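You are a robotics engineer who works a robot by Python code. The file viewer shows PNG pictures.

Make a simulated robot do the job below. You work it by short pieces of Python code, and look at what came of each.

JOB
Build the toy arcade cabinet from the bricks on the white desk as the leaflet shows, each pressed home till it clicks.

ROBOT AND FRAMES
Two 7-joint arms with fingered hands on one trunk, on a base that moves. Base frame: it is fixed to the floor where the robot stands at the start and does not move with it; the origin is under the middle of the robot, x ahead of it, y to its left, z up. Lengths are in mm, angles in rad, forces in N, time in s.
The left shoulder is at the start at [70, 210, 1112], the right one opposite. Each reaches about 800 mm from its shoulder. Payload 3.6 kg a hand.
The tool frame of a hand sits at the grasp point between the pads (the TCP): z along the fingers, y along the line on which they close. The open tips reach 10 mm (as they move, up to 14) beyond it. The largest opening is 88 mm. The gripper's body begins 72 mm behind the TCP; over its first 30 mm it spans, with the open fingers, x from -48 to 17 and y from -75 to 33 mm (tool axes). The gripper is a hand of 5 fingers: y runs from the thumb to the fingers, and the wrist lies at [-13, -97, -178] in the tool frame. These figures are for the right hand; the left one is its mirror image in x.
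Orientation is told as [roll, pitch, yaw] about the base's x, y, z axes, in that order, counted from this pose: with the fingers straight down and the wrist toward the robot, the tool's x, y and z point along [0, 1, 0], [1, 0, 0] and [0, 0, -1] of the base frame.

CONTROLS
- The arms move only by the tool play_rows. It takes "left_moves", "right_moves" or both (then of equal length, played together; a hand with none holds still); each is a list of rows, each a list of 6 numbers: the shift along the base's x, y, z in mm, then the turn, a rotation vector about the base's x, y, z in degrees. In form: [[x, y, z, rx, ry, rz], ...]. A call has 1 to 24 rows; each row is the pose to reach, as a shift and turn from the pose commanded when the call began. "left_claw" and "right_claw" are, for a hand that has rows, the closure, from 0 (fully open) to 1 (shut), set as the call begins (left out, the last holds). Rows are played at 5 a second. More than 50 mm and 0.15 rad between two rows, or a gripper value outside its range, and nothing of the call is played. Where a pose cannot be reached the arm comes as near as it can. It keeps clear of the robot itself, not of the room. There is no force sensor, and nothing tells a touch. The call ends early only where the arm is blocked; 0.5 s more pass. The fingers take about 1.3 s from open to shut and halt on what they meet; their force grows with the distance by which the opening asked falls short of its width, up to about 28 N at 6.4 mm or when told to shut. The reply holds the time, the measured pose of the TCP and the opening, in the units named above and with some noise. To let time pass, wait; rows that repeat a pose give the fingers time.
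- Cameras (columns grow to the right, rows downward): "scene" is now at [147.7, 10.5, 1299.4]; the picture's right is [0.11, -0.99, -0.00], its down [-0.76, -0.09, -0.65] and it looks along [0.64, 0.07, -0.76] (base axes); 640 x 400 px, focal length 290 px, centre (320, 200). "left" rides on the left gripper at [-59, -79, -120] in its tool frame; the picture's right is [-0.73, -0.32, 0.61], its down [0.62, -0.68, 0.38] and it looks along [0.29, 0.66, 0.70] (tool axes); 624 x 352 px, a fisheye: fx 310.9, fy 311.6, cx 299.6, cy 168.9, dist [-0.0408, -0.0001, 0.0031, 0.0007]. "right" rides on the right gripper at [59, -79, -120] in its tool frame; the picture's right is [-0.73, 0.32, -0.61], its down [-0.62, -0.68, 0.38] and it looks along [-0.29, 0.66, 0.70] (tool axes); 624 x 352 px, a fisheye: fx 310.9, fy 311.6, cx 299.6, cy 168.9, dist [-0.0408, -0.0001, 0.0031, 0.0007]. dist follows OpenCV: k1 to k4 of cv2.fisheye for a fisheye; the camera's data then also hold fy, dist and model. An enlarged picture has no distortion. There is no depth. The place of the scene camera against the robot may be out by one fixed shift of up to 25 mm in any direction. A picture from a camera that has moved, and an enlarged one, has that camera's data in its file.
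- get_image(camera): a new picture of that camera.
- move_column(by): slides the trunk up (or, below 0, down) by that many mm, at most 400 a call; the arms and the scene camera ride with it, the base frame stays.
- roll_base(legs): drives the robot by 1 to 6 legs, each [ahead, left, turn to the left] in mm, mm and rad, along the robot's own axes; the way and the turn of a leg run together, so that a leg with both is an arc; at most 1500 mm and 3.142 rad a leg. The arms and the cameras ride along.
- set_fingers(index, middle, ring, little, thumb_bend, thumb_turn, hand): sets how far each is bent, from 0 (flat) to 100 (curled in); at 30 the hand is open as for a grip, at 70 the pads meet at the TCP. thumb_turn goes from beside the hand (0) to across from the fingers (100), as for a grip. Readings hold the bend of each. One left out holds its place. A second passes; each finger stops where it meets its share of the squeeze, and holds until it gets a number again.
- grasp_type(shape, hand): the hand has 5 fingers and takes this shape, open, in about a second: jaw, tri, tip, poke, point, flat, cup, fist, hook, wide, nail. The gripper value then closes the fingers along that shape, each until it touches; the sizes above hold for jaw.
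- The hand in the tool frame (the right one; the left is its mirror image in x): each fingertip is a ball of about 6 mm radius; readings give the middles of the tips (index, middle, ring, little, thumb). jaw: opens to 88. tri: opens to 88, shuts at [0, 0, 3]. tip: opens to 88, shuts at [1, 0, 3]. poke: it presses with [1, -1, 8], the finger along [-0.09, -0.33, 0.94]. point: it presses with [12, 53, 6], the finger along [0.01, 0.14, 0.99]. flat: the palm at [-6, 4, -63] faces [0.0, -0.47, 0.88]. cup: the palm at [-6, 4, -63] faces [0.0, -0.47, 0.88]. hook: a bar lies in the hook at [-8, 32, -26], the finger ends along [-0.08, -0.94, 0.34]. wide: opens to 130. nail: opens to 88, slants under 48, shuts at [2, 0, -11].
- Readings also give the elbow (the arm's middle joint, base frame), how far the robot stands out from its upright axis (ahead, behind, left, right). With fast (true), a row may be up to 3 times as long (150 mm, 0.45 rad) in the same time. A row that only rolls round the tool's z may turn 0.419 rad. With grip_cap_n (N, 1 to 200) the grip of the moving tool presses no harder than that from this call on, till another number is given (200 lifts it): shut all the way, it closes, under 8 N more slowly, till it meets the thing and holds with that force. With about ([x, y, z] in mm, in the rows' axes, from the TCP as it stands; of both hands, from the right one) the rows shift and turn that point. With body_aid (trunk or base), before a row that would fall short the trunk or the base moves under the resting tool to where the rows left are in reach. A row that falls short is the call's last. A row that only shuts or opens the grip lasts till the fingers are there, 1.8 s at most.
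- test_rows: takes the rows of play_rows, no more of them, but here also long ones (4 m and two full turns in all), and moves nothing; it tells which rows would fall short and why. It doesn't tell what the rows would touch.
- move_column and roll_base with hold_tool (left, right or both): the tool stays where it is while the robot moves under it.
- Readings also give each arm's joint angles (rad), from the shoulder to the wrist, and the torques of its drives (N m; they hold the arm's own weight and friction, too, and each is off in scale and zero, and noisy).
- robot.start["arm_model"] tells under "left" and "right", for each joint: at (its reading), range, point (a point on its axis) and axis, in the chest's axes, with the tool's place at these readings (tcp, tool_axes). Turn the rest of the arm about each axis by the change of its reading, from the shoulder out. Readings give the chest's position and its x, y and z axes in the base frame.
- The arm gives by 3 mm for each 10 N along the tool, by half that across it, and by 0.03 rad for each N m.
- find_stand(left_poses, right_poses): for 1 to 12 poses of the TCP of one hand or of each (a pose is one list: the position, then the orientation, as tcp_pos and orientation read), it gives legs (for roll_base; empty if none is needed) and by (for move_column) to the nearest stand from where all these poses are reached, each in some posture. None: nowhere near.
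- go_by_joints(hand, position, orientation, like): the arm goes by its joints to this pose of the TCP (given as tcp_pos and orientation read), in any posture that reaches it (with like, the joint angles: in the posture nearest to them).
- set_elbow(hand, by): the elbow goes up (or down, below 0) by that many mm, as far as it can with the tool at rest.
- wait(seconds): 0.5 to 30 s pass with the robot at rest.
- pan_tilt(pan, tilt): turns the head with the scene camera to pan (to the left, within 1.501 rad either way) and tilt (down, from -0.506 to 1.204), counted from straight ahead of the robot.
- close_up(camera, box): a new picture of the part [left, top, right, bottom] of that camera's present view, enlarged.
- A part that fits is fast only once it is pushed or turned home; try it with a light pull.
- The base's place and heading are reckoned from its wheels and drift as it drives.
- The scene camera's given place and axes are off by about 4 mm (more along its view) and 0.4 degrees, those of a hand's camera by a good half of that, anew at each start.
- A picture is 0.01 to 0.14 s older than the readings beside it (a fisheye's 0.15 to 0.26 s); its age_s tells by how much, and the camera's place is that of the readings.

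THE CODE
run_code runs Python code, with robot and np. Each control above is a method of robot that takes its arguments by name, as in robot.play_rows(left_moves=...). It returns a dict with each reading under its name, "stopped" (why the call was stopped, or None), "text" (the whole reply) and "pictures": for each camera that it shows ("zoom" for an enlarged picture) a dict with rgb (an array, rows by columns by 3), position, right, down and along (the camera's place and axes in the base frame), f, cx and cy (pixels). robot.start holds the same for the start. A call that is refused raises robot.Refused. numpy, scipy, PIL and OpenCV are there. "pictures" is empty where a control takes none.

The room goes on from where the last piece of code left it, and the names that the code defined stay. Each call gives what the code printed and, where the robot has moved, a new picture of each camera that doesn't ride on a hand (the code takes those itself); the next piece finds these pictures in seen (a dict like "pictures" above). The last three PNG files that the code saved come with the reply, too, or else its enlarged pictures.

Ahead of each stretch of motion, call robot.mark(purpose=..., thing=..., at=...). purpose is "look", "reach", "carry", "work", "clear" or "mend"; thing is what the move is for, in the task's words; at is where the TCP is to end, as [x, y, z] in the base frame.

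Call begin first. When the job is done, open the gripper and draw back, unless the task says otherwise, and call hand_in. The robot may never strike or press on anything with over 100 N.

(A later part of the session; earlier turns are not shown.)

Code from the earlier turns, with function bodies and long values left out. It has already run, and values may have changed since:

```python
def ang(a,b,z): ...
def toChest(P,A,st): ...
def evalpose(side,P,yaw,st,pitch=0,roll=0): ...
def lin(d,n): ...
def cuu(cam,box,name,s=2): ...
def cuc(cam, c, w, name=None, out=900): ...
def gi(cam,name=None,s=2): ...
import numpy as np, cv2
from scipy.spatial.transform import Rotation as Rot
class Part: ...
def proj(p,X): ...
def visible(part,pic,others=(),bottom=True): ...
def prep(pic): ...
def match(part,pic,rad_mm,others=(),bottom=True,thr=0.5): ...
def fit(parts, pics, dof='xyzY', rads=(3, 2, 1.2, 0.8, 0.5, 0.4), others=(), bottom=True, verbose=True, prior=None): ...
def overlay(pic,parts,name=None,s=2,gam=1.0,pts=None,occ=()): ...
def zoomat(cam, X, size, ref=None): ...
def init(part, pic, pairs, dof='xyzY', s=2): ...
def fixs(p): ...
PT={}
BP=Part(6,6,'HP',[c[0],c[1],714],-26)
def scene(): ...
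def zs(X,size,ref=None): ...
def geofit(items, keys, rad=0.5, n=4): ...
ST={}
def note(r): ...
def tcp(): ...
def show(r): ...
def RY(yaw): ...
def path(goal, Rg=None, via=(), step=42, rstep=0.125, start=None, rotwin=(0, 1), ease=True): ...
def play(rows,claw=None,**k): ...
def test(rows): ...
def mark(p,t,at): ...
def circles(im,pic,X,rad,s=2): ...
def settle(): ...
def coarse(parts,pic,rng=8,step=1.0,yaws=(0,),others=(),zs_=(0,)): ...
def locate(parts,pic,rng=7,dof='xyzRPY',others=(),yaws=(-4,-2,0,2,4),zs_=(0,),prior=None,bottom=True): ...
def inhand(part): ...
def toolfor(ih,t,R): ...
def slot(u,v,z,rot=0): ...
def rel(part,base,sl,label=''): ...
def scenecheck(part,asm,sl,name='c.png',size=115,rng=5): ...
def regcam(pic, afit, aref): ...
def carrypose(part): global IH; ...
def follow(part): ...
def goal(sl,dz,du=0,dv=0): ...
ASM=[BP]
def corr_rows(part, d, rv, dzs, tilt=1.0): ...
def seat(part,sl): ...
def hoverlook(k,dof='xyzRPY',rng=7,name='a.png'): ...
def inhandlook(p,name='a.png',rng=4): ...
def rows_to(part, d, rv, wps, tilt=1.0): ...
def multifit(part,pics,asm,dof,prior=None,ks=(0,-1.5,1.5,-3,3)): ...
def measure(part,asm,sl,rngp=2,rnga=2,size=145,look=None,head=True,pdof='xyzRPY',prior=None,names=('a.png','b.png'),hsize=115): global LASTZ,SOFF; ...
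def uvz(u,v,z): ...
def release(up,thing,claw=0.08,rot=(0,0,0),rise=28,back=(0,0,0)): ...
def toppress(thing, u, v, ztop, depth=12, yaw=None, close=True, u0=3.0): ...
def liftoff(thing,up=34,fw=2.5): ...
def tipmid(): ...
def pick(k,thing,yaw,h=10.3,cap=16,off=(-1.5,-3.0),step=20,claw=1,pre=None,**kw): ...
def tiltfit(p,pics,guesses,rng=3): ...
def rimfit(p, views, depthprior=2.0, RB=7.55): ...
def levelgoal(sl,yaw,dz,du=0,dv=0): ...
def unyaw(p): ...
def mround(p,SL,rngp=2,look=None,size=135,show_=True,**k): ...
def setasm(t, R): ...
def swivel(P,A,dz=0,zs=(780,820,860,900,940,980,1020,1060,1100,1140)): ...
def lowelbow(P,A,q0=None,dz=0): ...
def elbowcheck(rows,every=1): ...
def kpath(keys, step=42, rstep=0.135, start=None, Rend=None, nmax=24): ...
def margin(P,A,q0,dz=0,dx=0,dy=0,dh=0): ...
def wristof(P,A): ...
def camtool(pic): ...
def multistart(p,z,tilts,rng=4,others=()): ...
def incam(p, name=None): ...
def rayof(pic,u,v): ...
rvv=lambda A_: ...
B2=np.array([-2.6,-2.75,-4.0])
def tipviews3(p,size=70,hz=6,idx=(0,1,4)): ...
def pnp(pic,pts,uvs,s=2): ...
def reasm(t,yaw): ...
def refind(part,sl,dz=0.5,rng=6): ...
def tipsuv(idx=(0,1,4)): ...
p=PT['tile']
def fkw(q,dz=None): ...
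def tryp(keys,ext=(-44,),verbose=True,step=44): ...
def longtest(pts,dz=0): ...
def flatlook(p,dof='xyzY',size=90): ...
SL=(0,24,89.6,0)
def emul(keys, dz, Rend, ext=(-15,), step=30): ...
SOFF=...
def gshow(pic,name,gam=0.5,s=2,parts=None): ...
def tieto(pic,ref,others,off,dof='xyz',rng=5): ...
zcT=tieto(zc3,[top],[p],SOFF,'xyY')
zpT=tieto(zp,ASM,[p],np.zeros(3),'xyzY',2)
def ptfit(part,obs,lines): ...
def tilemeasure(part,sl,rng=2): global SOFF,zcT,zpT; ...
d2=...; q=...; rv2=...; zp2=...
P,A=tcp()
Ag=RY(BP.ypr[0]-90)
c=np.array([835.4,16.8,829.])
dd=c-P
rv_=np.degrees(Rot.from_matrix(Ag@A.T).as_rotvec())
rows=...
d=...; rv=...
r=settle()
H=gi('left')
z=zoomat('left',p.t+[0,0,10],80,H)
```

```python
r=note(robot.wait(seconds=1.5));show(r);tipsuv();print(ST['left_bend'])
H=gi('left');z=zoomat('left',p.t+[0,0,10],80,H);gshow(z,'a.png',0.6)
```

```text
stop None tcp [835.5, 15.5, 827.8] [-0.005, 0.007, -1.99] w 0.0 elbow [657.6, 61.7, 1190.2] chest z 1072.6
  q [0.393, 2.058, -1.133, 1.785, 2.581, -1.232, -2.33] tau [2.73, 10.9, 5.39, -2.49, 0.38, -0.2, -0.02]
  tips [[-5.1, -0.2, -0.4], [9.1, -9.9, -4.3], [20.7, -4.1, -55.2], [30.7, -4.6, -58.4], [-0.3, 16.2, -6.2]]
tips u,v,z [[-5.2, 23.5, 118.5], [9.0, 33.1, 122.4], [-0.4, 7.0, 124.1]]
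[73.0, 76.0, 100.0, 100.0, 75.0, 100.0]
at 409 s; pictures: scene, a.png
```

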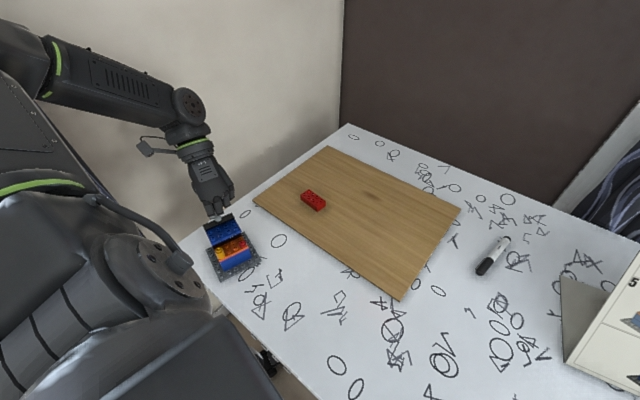

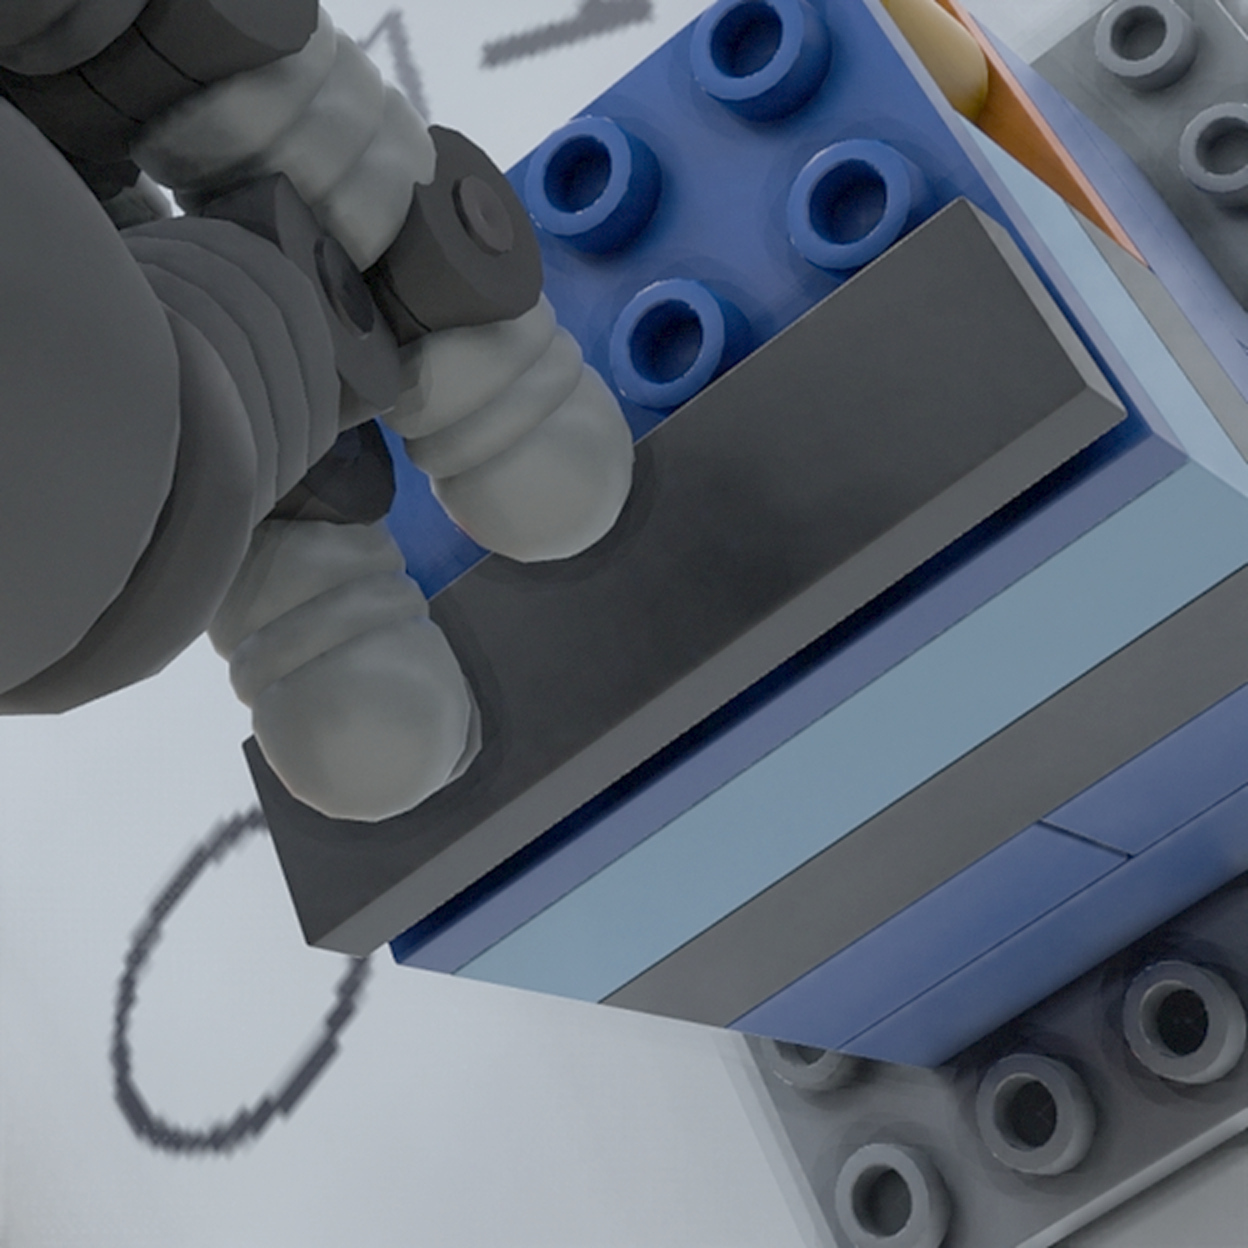

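```python
vdir=uvz(0,1,0);udir=uvz(1,0,0)
P,A=tcp();dv=vdir*7.5+udir*0.3+[0,0,-3]
mark('reach','black 1x4 tile',P+dv)
r=play([list(dv*f)+[0,0,0] for f in (0.3,0.75,1)],claw=0.96);r=settle();show(r);tipsuv()
H=gi('left');z=zoomat('left',p.t+[0,0,10],80,H);gshow(z,'a.png',0.6)
zc=zs(BP.t+SOFF+uvz(0,20,100),80);gshow(zc,'b.png',0.6)
```

```text
stop None tcp [838.1, 21.5, 825.1] [-0.005, 0.007, -1.99] w 0.0 elbow [658.7, 67.2, 1184.0] chest z 1072.6
  q [0.393, 2.039, -1.134, 1.749, 2.578, -1.25, -2.342] tau [2.76, 11.47, 5.65, -1.94, 0.34, -0.23, 0.09]
  tips [[-6.9, 2.0, 1.7], [8.2, -7.2, -3.6], [20.9, -6.3, -46.5], [31.2, -6.7, -53.4], [-0.9, 13.9, -5.6]]
stop None tcp [838.1, 21.5, 825.1] [-0.005, 0.007, -1.99] w 0.0 elbow [658.7, 67.2, 1184.0] chest z 1072.6
  q [0.393, 2.039, -1.134, 1.749, 2.578, -1.25, -2.342] tau [3.14, 11.32, 5.3, -2.06, 0.4, -0.24, -0.05]
  tips [[-6.9, 2.0, 1.7], [8.2, -7.2, -3.6], [21.3, -5.9, -46.1], [29.9, -7.5, -51.8], [-0.9, 13.9, -5.6]]
tips u,v,z [[-7.5, 29.1, 113.3], [7.7, 38.2, 118.5], [-1.4, 17.1, 120.4]]
at 411 s; pictures: scene, a.png, b.png
```

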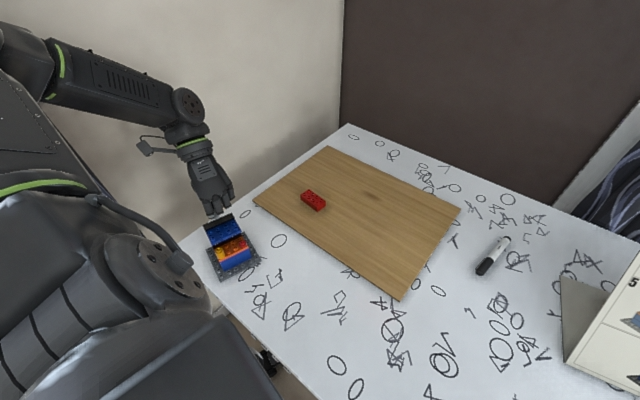

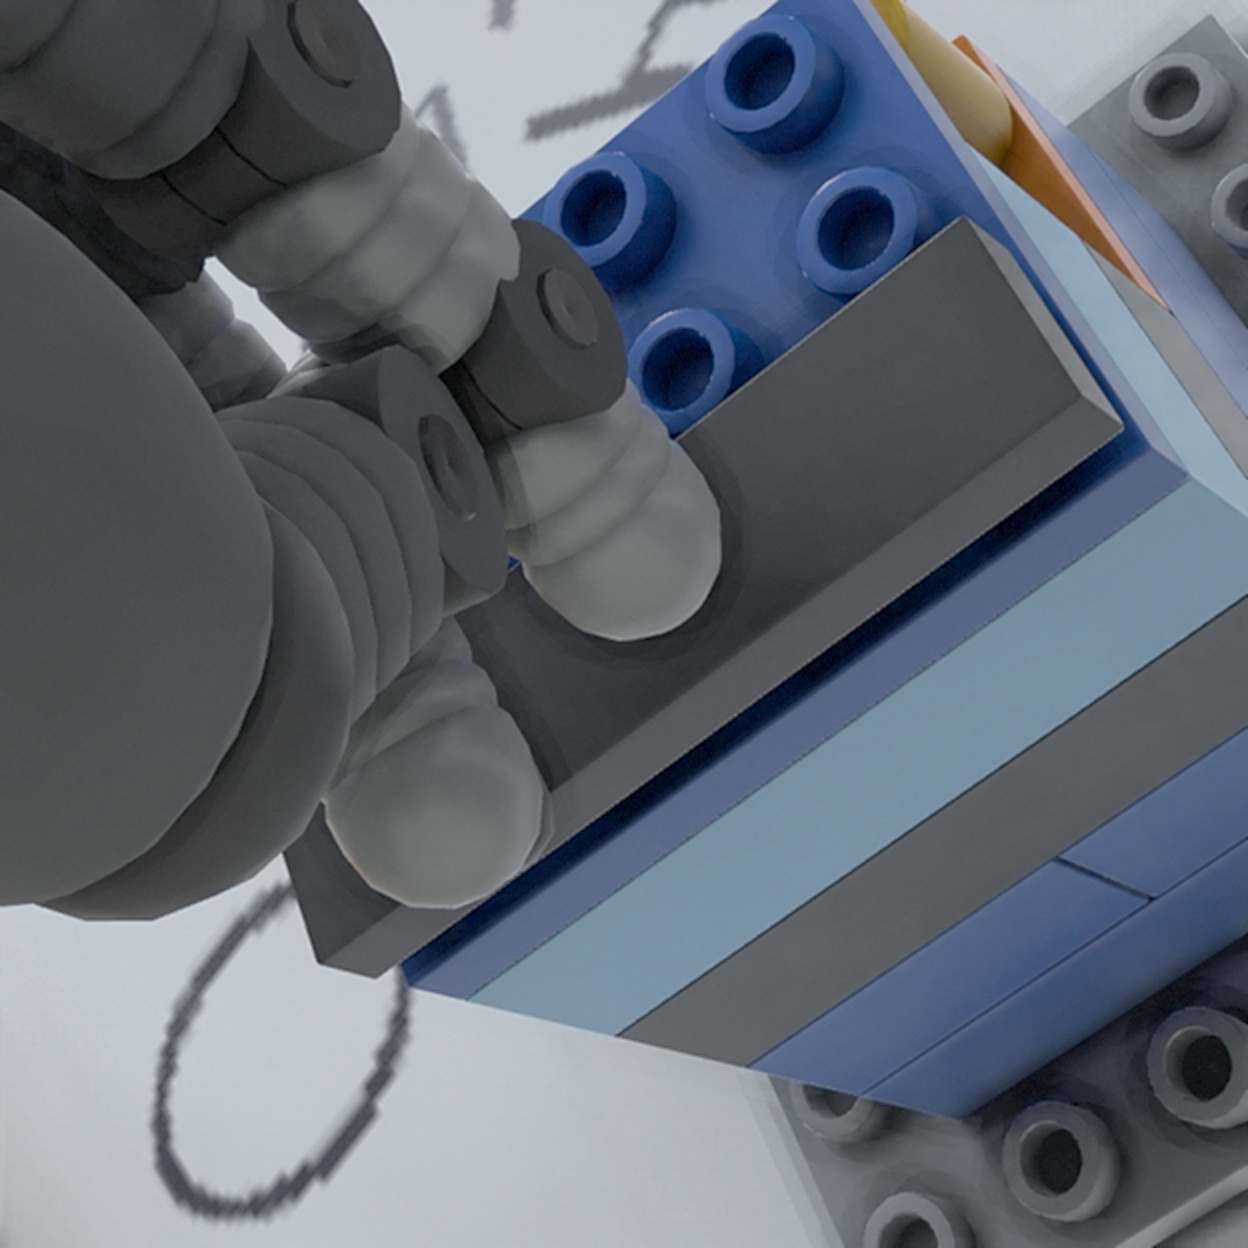

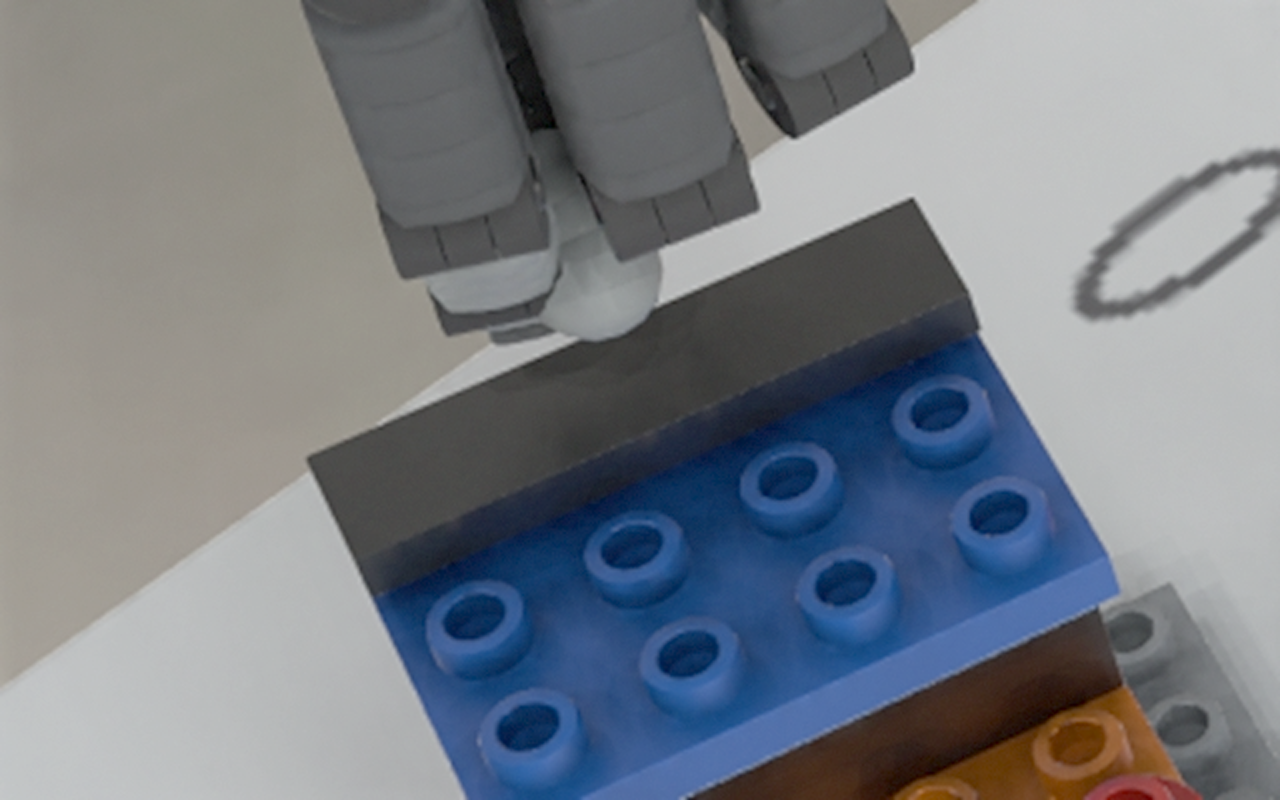

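```python
r=note(robot.grasp_type(shape='poke',hand='left'));r=settle();show(r);tipsuv((0,1,2,3,4));print(ST['left_bend'])
H=gi('left');z=zoomat('left',p.t+[0,0,10],80,H);gshow(z,'a.png',0.6)
zc=zs(BP.t+SOFF+uvz(0,20,100),80);gshow(zc,'b.png',0.6)
```

```text
stop None tcp [838.1, 21.5, 825.1] [-0.005, 0.007, -1.99] w 0.0 elbow [658.7, 67.2, 1184.0] chest z 1072.6
  q [0.393, 2.039, -1.134, 1.749, 2.578, -1.25, -2.342] tau [3.21, 11.02, 5.4, -2.15, 0.38, -0.28, -0.01]
  tips [[-1.8, -1.1, 2.2], [7.9, -2.9, -38.8], [21.4, -6.7, -46.0], [31.4, -7.1, -52.1], [-5.2, -2.7, -33.4]]
tips u,v,z [[-2.3, 32.2, 112.8], [7.7, 33.5, 153.7], [21.3, 37.2, 160.8], [31.4, 37.5, 166.9], [-5.4, 33.4, 148.4]]
[71.0, 93.0, 95.0, 96.0, 100.0, 100.0]
at 413 s; pictures: scene, a.png, b.png
```

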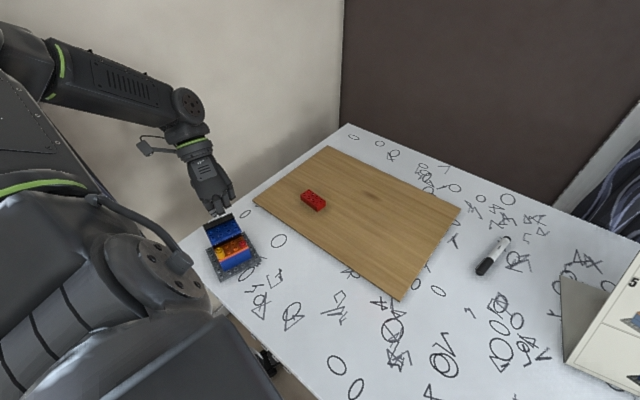

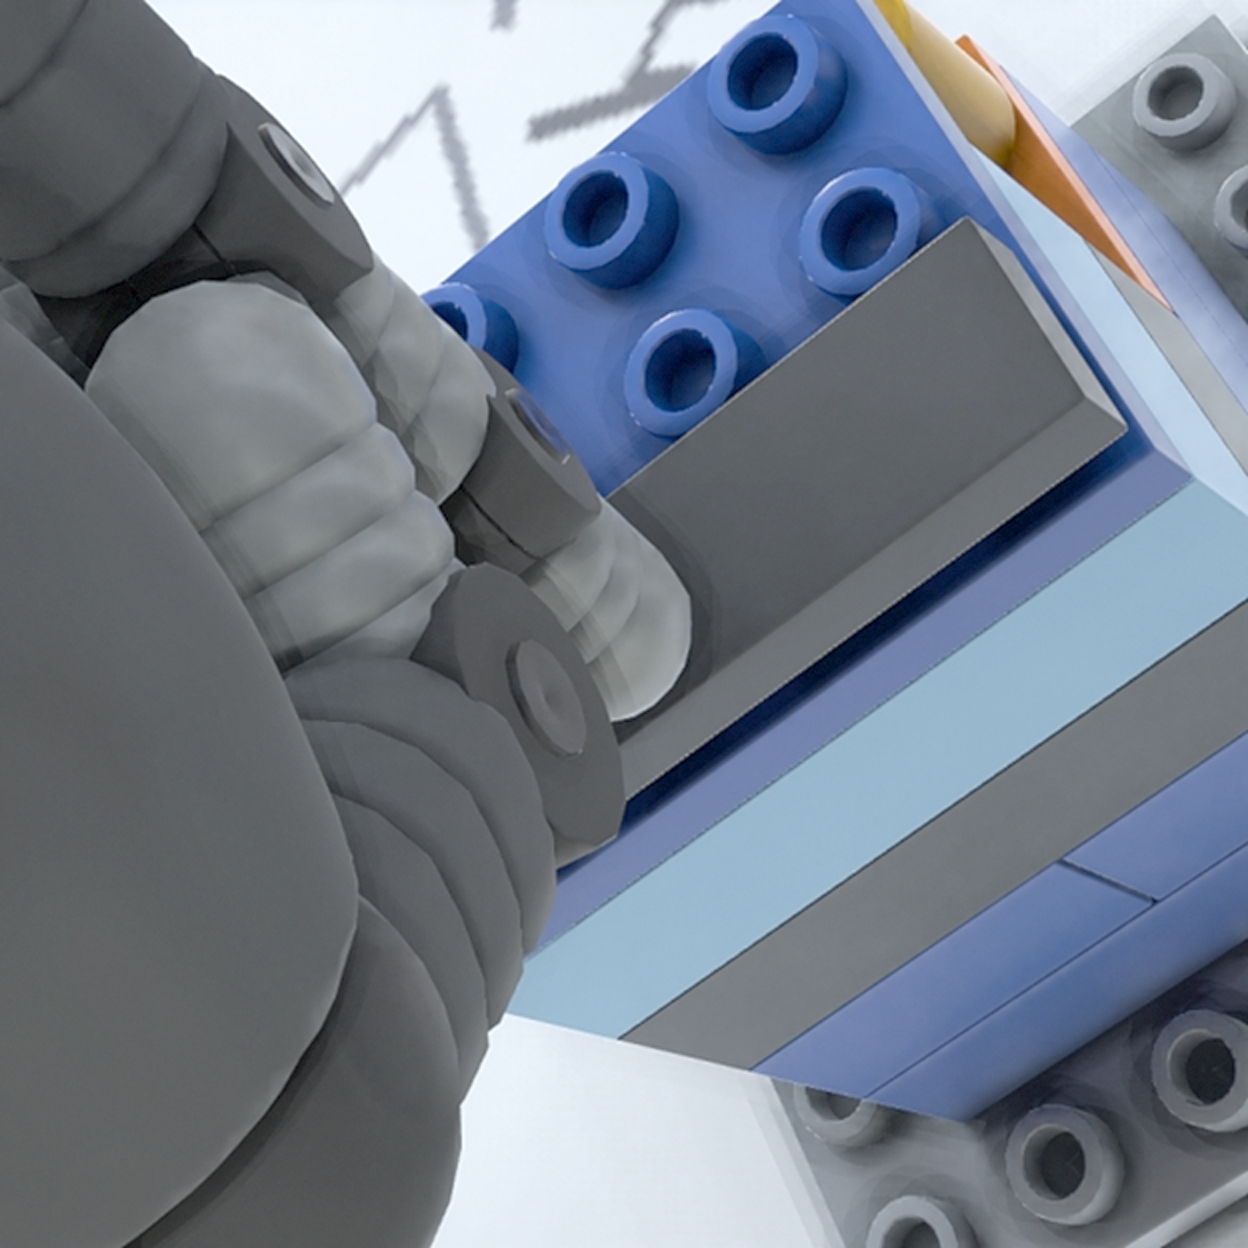

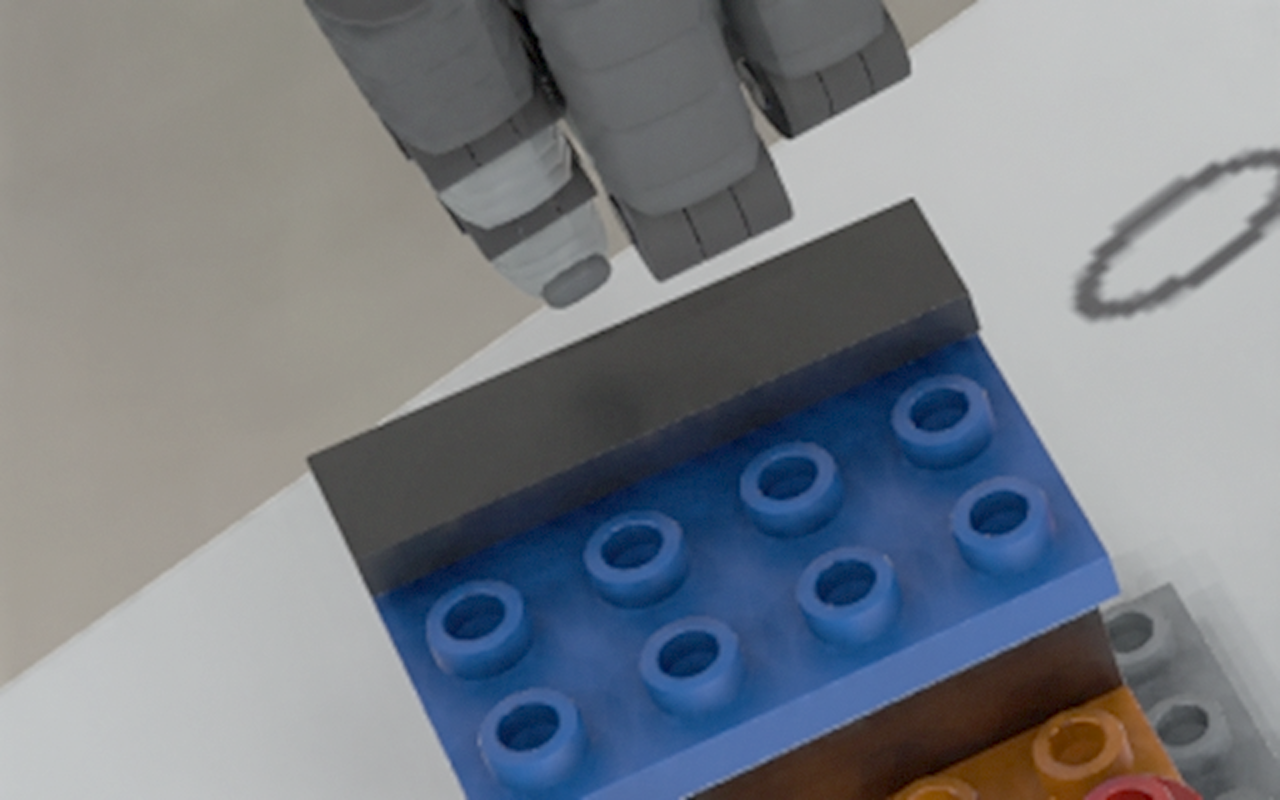

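```python
P,A=tcp()
rows=[list(udir*u_+vdir*v_+[0,0,z_])+[0,0,0] for u_,v_,z_ in ((0.9,-2.2,-1),(2.0,-4.9,-3),(2.3,-5.7,-6),(2.3,-5.9,-9.5),(2.3,-6.4,-13.5),(2.3,-6.9,-17.5),(2.3,-7.2,-20.5))]
mark('work','black 1x4 tile',P+udir*2.3-vdir*5.7-[0,0,10.6])
r=play(rows);r=settle();show(r);print('give',((tcp()[0]-P-rows[-1][:3])@BP.R).round(1))
p.t,p.R=slot(0,24,90.2,0)
d,rv=tilemeasure(p,SL,3);tipsuv((0,))
```

```text
stop None tcp [836.7, 13.0, 812.3] [-0.005, 0.012, -1.988] w 0.0 elbow [663.6, 65.3, 1181.8] chest z 1072.1
  q [0.36, 2.023, -1.127, 1.768, 2.578, -1.203, -2.339] tau [-0.34, 6.52, 1.06, -1.7, -1.19, 1.46, -0.18]
  tips [[-2.9, -4.4, 1.5], [7.9, -2.9, -38.8], [21.4, -6.7, -46.0], [31.4, -7.1, -52.1], [-4.9, -4.0, -34.2]]
stop None tcp [836.7, 13.4, 812.5] [-0.005, 0.012, -1.988] w 0.0 elbow [663.6, 65.3, 1181.8] chest z 1072.0
  q [0.36, 2.025, -1.127, 1.768, 2.578, -1.204, -2.339] tau [0.06, 5.68, 1.04, -1.3, -1.09, 1.27, -0.22]
  tips [[-2.2, -3.7, 0.4], [7.9, -2.9, -38.8], [21.4, -6.7, -46.0], [31.4, -7.1, -52.1], [-4.9, -4.0, -34.2]]
give [-0.3 -0.8  7.9]
fit pos [826.79  -3.67 714.22] yaw,pitch,roll [-23.83  -0.31  -0.19] inl 0.81 med 0.103 N 1478 sd [0.03 0.04 0.11 0.03 0.03 0.03]
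inl 0.79 med 0.066
=> off u,v,z [-0.02  0.02 -0.23] rot about u,v,z [ 0.93 -0.01 -0.06]
tips u,v,z [[-0.4, 25.6, 102.5]]
at 416 s; pictures: scene, a.png, b.png
```

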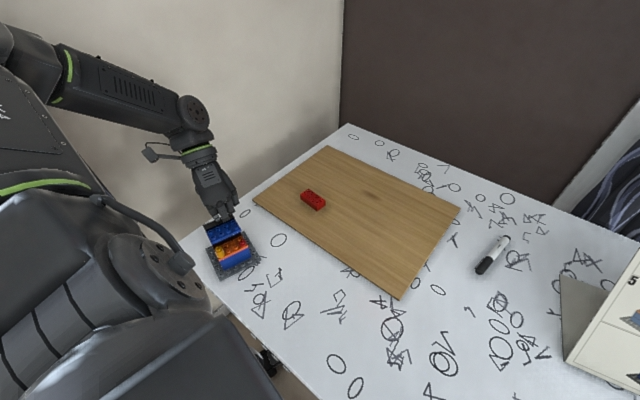

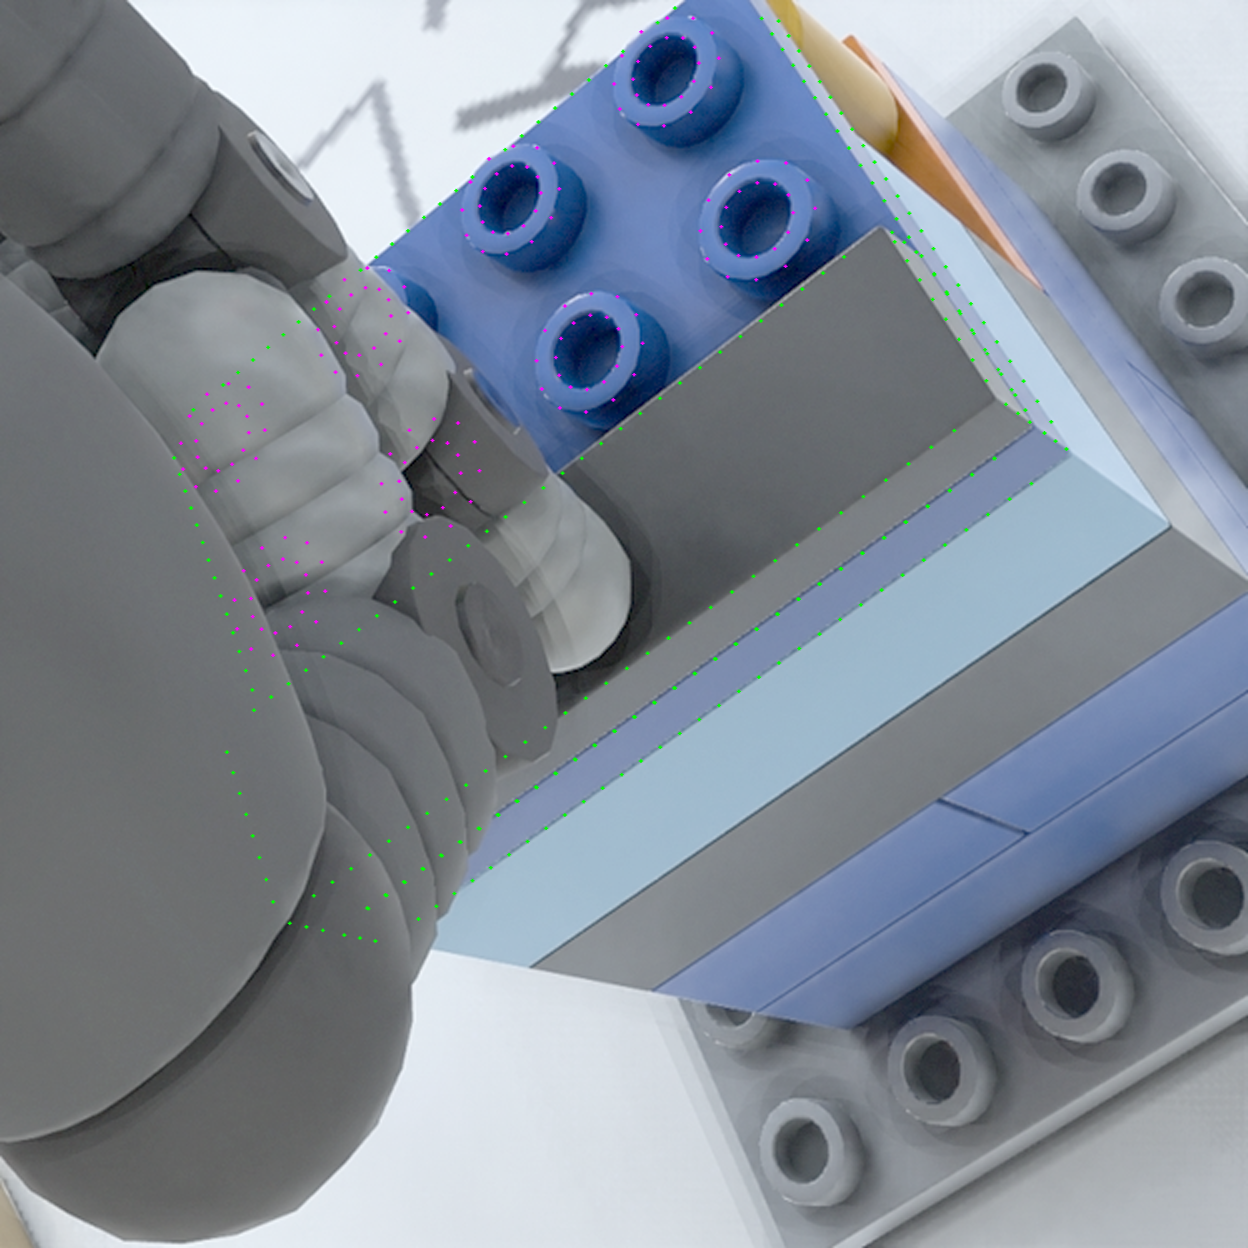

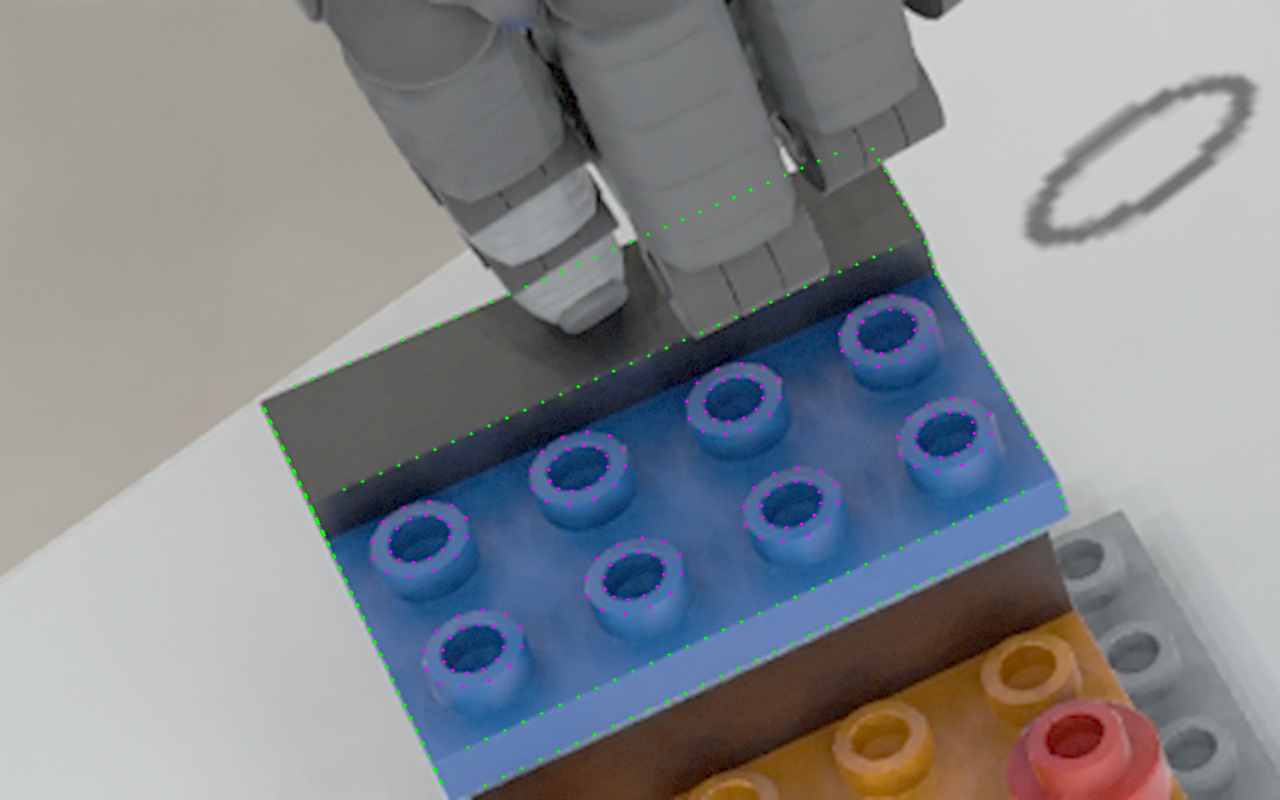

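```python
seat(p,SL)
mark('clear','black 1x4 tile',tcp()[0]+[0,0,16])
r=play([list(vdir*v_+[0,0,z_])+[0,0,0] for v_,z_ in ((0.7,6),(1.2,14),(1.2,24))])
p=PT['red'];zc=zs(p.t+[4,0,10],110);q=p.copy();locate(q,zc,rng=9,dof='xyzY',yaws=(-2,0,2));overlay(zc,[q],'b.png',gam=0.7)
P0=tcp()[0];yaw=q.ypr[0]-180;A=RY(yaw);pr=np.r_[q.t[:2]+[1.5,6],724];gr=pr-A@np.array([-2.3,-2,0]);gr[2]=734.5;print(gr,yaw)
gsr=BP.t+[-4,-5,0]-RY(-24)@[-2.3,-2,0];gsr[2]=715+89.6+10.5
for dz in (0,-30,-45):
    red=[(P0+[45,-10,2],-112),([965,-45,805],-107),(gr+[0,0,45],yaw),(gr,yaw),(gr+[0,0,45],yaw+3),([950,-50,830],-65),(gsr+[30,-10,30],-30),(gsr+[0,0,16],-24),(gsr-[0,0,16],-24),(gsr+[0,0,34],-24)]
    print(dz,longtest(red,dz))
```

```text
stop None tcp [838.2, 14.2, 828.9] [-0.001, 0.006, -1.99] w 0.0 elbow [661.1, 62.6, 1187.1] chest z 1070.5
  q [0.384, 2.059, -1.121, 1.78, 2.592, -1.239, -2.335] tau [3.38, 11.69, 5.49, -2.21, 0.38, -0.36, 0.11]
  tips [[-1.7, 0.7, 1.5], [7.9, -2.9, -38.8], [21.4, -6.7, -46.0], [31.4, -7.1, -52.1], [-4.8, -3.2, -33.8]]
fit pos [1054.34  -73.41  720.7 ] yaw,pitch,roll [77.62  0.    0.  ] inl 0.86 med 0.058 N 363 sd [0.55 0.39 0.68 0.1 ]
[1057.66120474  -69.86101791  734.5       ] -102.37938596343149
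0 every row is in reach
-30 left hand would fall short: row 4 (row 4: joint 1, 5 at its end (1 is at the shoulder); short by 24.0 mm and 0.0 rad; another posture of the arm reaches the last pose; wi
-45 left hand would fall short: row 4 (row 4: joint 1, 5 at its end (1 is at the shoulder); short by 10.0 mm and 0.0 rad; another posture of the arm reaches the last pose; wi
at 417 s; pictures: scene, b.png
```

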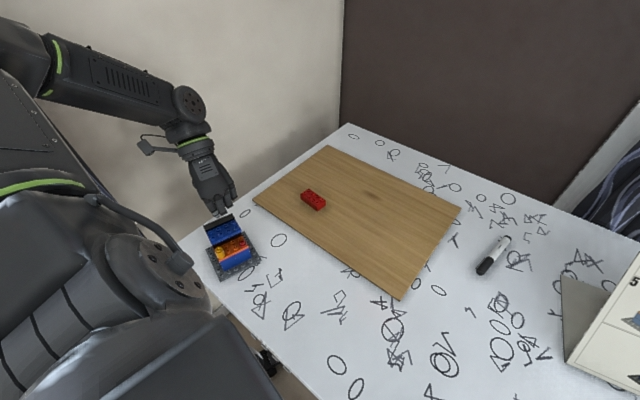

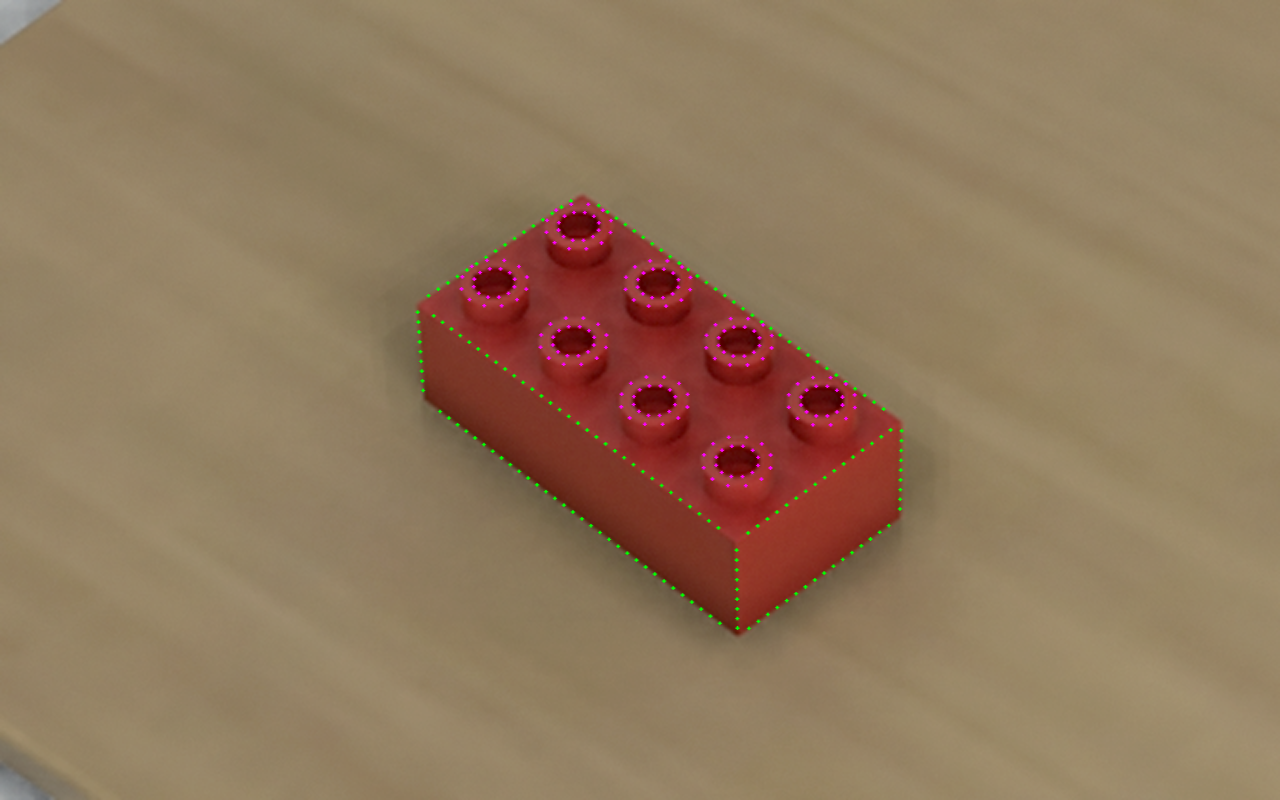

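```python
p.t=pr.copy();p.R=q.R.copy();P0=tcp()[0];hov=gr+[0,0,45]
rows=kpath([(P0+[45,-10,2],-112),(np.array([965,-45,805.]),-107),(hov,yaw)],step=42);print(len(rows))
if test(rows+[list(np.array(rows[-1])+[0,0,-46,0,0,0])]):
    mark('reach','red 2x4 brick',hov)
    r=play(rows)
    if not r['stopped']:
        r=note(robot.grasp_type(shape='tri',hand='left'));show(r)
        hoverlook('red',rng=8,name='a.png');t=incam(p)
```

```text
8
every row is in reach
left fingertips at the last pose, as now bent (base frame): [[1056.0, -69.0, 731.0], [1066.0, -67.0, 772.0], [1080.0, -67.0, 779.0], [1090.0, -68.0, 785.0], [1053.0, -64.0, 767.0]]
stop None tcp [1057.5, -69.2, 779.5] [-0.001, 0.0, -1.784] w 0.0 elbow [803.5, 19.9, 1036.3] chest z 1074.9
  q [1.271, 1.251, -1.557, 1.077, 2.267, -1.415, -1.836] tau [10.49, 3.96, 6.89, -0.86, 0.39, 0.11, 0.01]
  tips [[-1.4, -1.5, 2.7], [7.9, -2.9, -38.8], [21.4, -6.7, -46.0], [31.4, -7.1, -52.1], [-4.8, -3.2, -33.8]]
stop None tcp [1057.6, -69.3, 779.3] [0.0, 0.002, -1.784] w 80.1 elbow [803.5, 19.9, 1036.3] chest z 1074.9
  q [1.271, 1.253, -1.555, 1.08, 2.265, -1.412, -1.834] tau [10.05, 3.46, 6.82, -1.17, 0.54, -0.07, 0.08]
  tips [[-6.8, 45.4, 3.0], [6.6, 45.2, 3.9], [21.4, -6.7, -46.0], [31.4, -7.1, -52.1], [0.3, -48.0, 1.8]]
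fit pos [1052.54  -66.85  724.38] yaw,pitch,roll [ 7.762e+01 -2.200e-01 -4.000e-02] inl 1.00 med 0.048 N 363 sd [0.06 0.11 0.18 0.17 0.18 0.09]
in tool [-4.3 -0.7 55.3] axis [-0.  0. -1.] x [ 0.001 -1.    -0.   ] inl 1.00
at 423 s; pictures: scene, a.png
```

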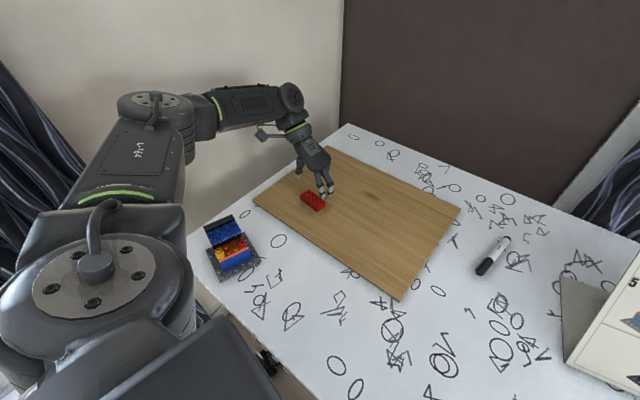

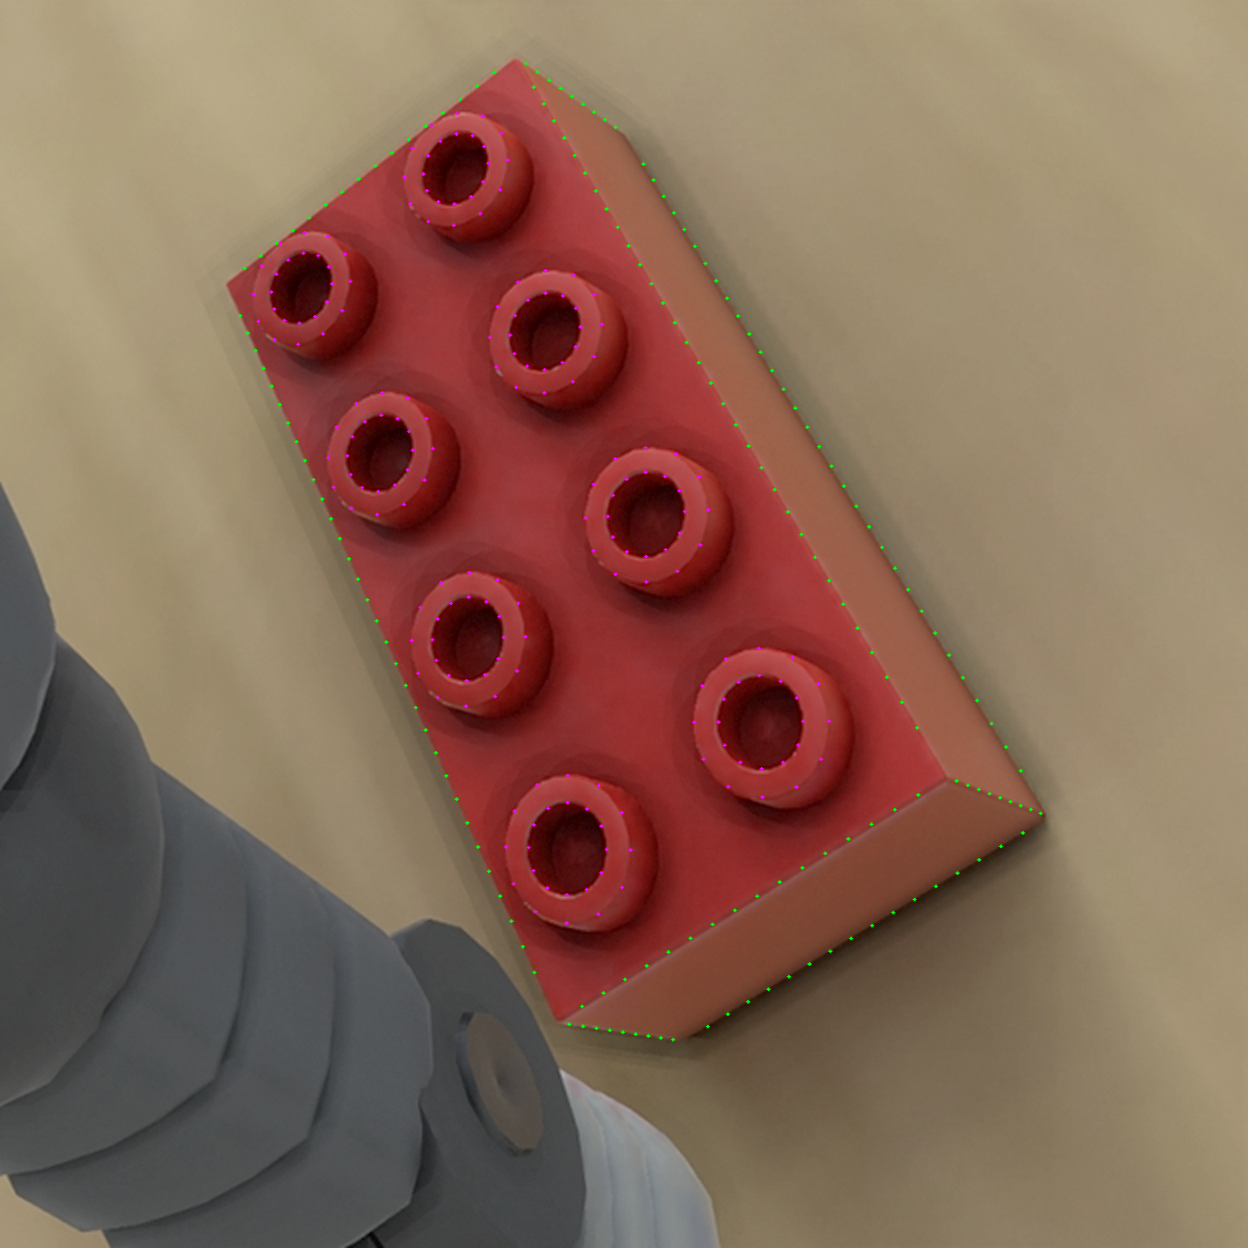

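```python
P,A=tcp();dv=A@(t-np.array([-3.3,-2.5,10.5]));print(dv)
rows=[list(dv*[f,f,g_])+[0,0,0] for f,g_ in ((0.4,0.12),(0.85,0.38),(1,0.66),(1,0.88),(1,1))]
if test(rows):
    mark('reach','red 2x4 brick',P+dv)
    r=play(rows,claw=0.05)
    r=play([[0]*6],claw=1,grip_cap_n=16);r=settle();show(r)
    t=incam(p,'a.png');P,A=tcp();T=np.array(ST['left_fingertips'])[[0,1,4]]+B2
    print('tips in the part frame',((T-t)@A.T@p.R).round(1))
    zc=zs(p.t+[0,0,10],100);gshow(zc,'b.png',0.8)
```

```text
[ -1.36489662  -1.42419157 -44.78168556]
every row is in reach
left fingertips at the last pose, as now bent (base frame): [[1039.0, -114.0, 731.0], [1053.0, -120.0, 731.0], [1078.0, -68.0, 780.0], [1088.0, -69.0, 786.0], [1067.0, -21.0, 733.0]]
stop None tcp [1056.8, -70.8, 733.4] [0.0, 0.001, -1.784] w 84.1 elbow [814.5, 9.1, 1023.5] chest z 1076.2
  q [1.196, 1.187, -1.609, 0.986, 2.327, -1.342, -1.936] tau [10.12, 3.8, 5.77, -0.91, 0.49, -0.05, -0.05]
  tips [[-7.3, 46.9, 4.0], [6.9, 48.0, 3.2], [21.4, -6.7, -46.0], [31.4, -7.1, -52.1], [0.3, -48.0, 1.8]]
stop None tcp [1056.7, -70.9, 733.4] [0.0, 0.001, -1.784] w 57.9 elbow [814.5, 9.1, 1023.5] chest z 1076.2
  q [1.196, 1.187, -1.609, 0.988, 2.327, -1.34, -1.936] tau [10.9, 3.93, 6.19, -0.9, 0.48, -0.12, -0.01]
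  tips [[-7.0, 34.9, 2.4], [6.8, 35.0, 4.0], [21.2, -5.9, -51.5], [29.7, -6.4, -55.8], [0.2, -36.0, 3.0]]
stop None tcp [1056.7, -70.9, 733.4] [0.0, 0.001, -1.784] w 57.5 elbow [814.5, 9.1, 1023.5] chest z 1076.2
  q [1.196, 1.187, -1.609, 0.988, 2.327, -1.34, -1.936] tau [11.13, 4.16, 6.14, -0.82, 0.48, -0.1, 0.0]
  tips [[-7.0, 34.9, 2.4], [6.8, 35.0, 4.0], [21.4, -5.2, -53.5], [31.0, -5.4, -57.7], [0.2, -36.0, 3.0]]
in tool [-4.1 -3.3 10.1] axis [ 0.005 -0.004 -1.   ] x [ 0.004 -1.     0.004] inl 0.83
tips in the part frame [[-35.5   5.4  11.6]
 [-35.5  -8.4  10.1]
 [ 35.5  -1.4  11.2]]
at 429 s; pictures: scene, a.png, b.png
```

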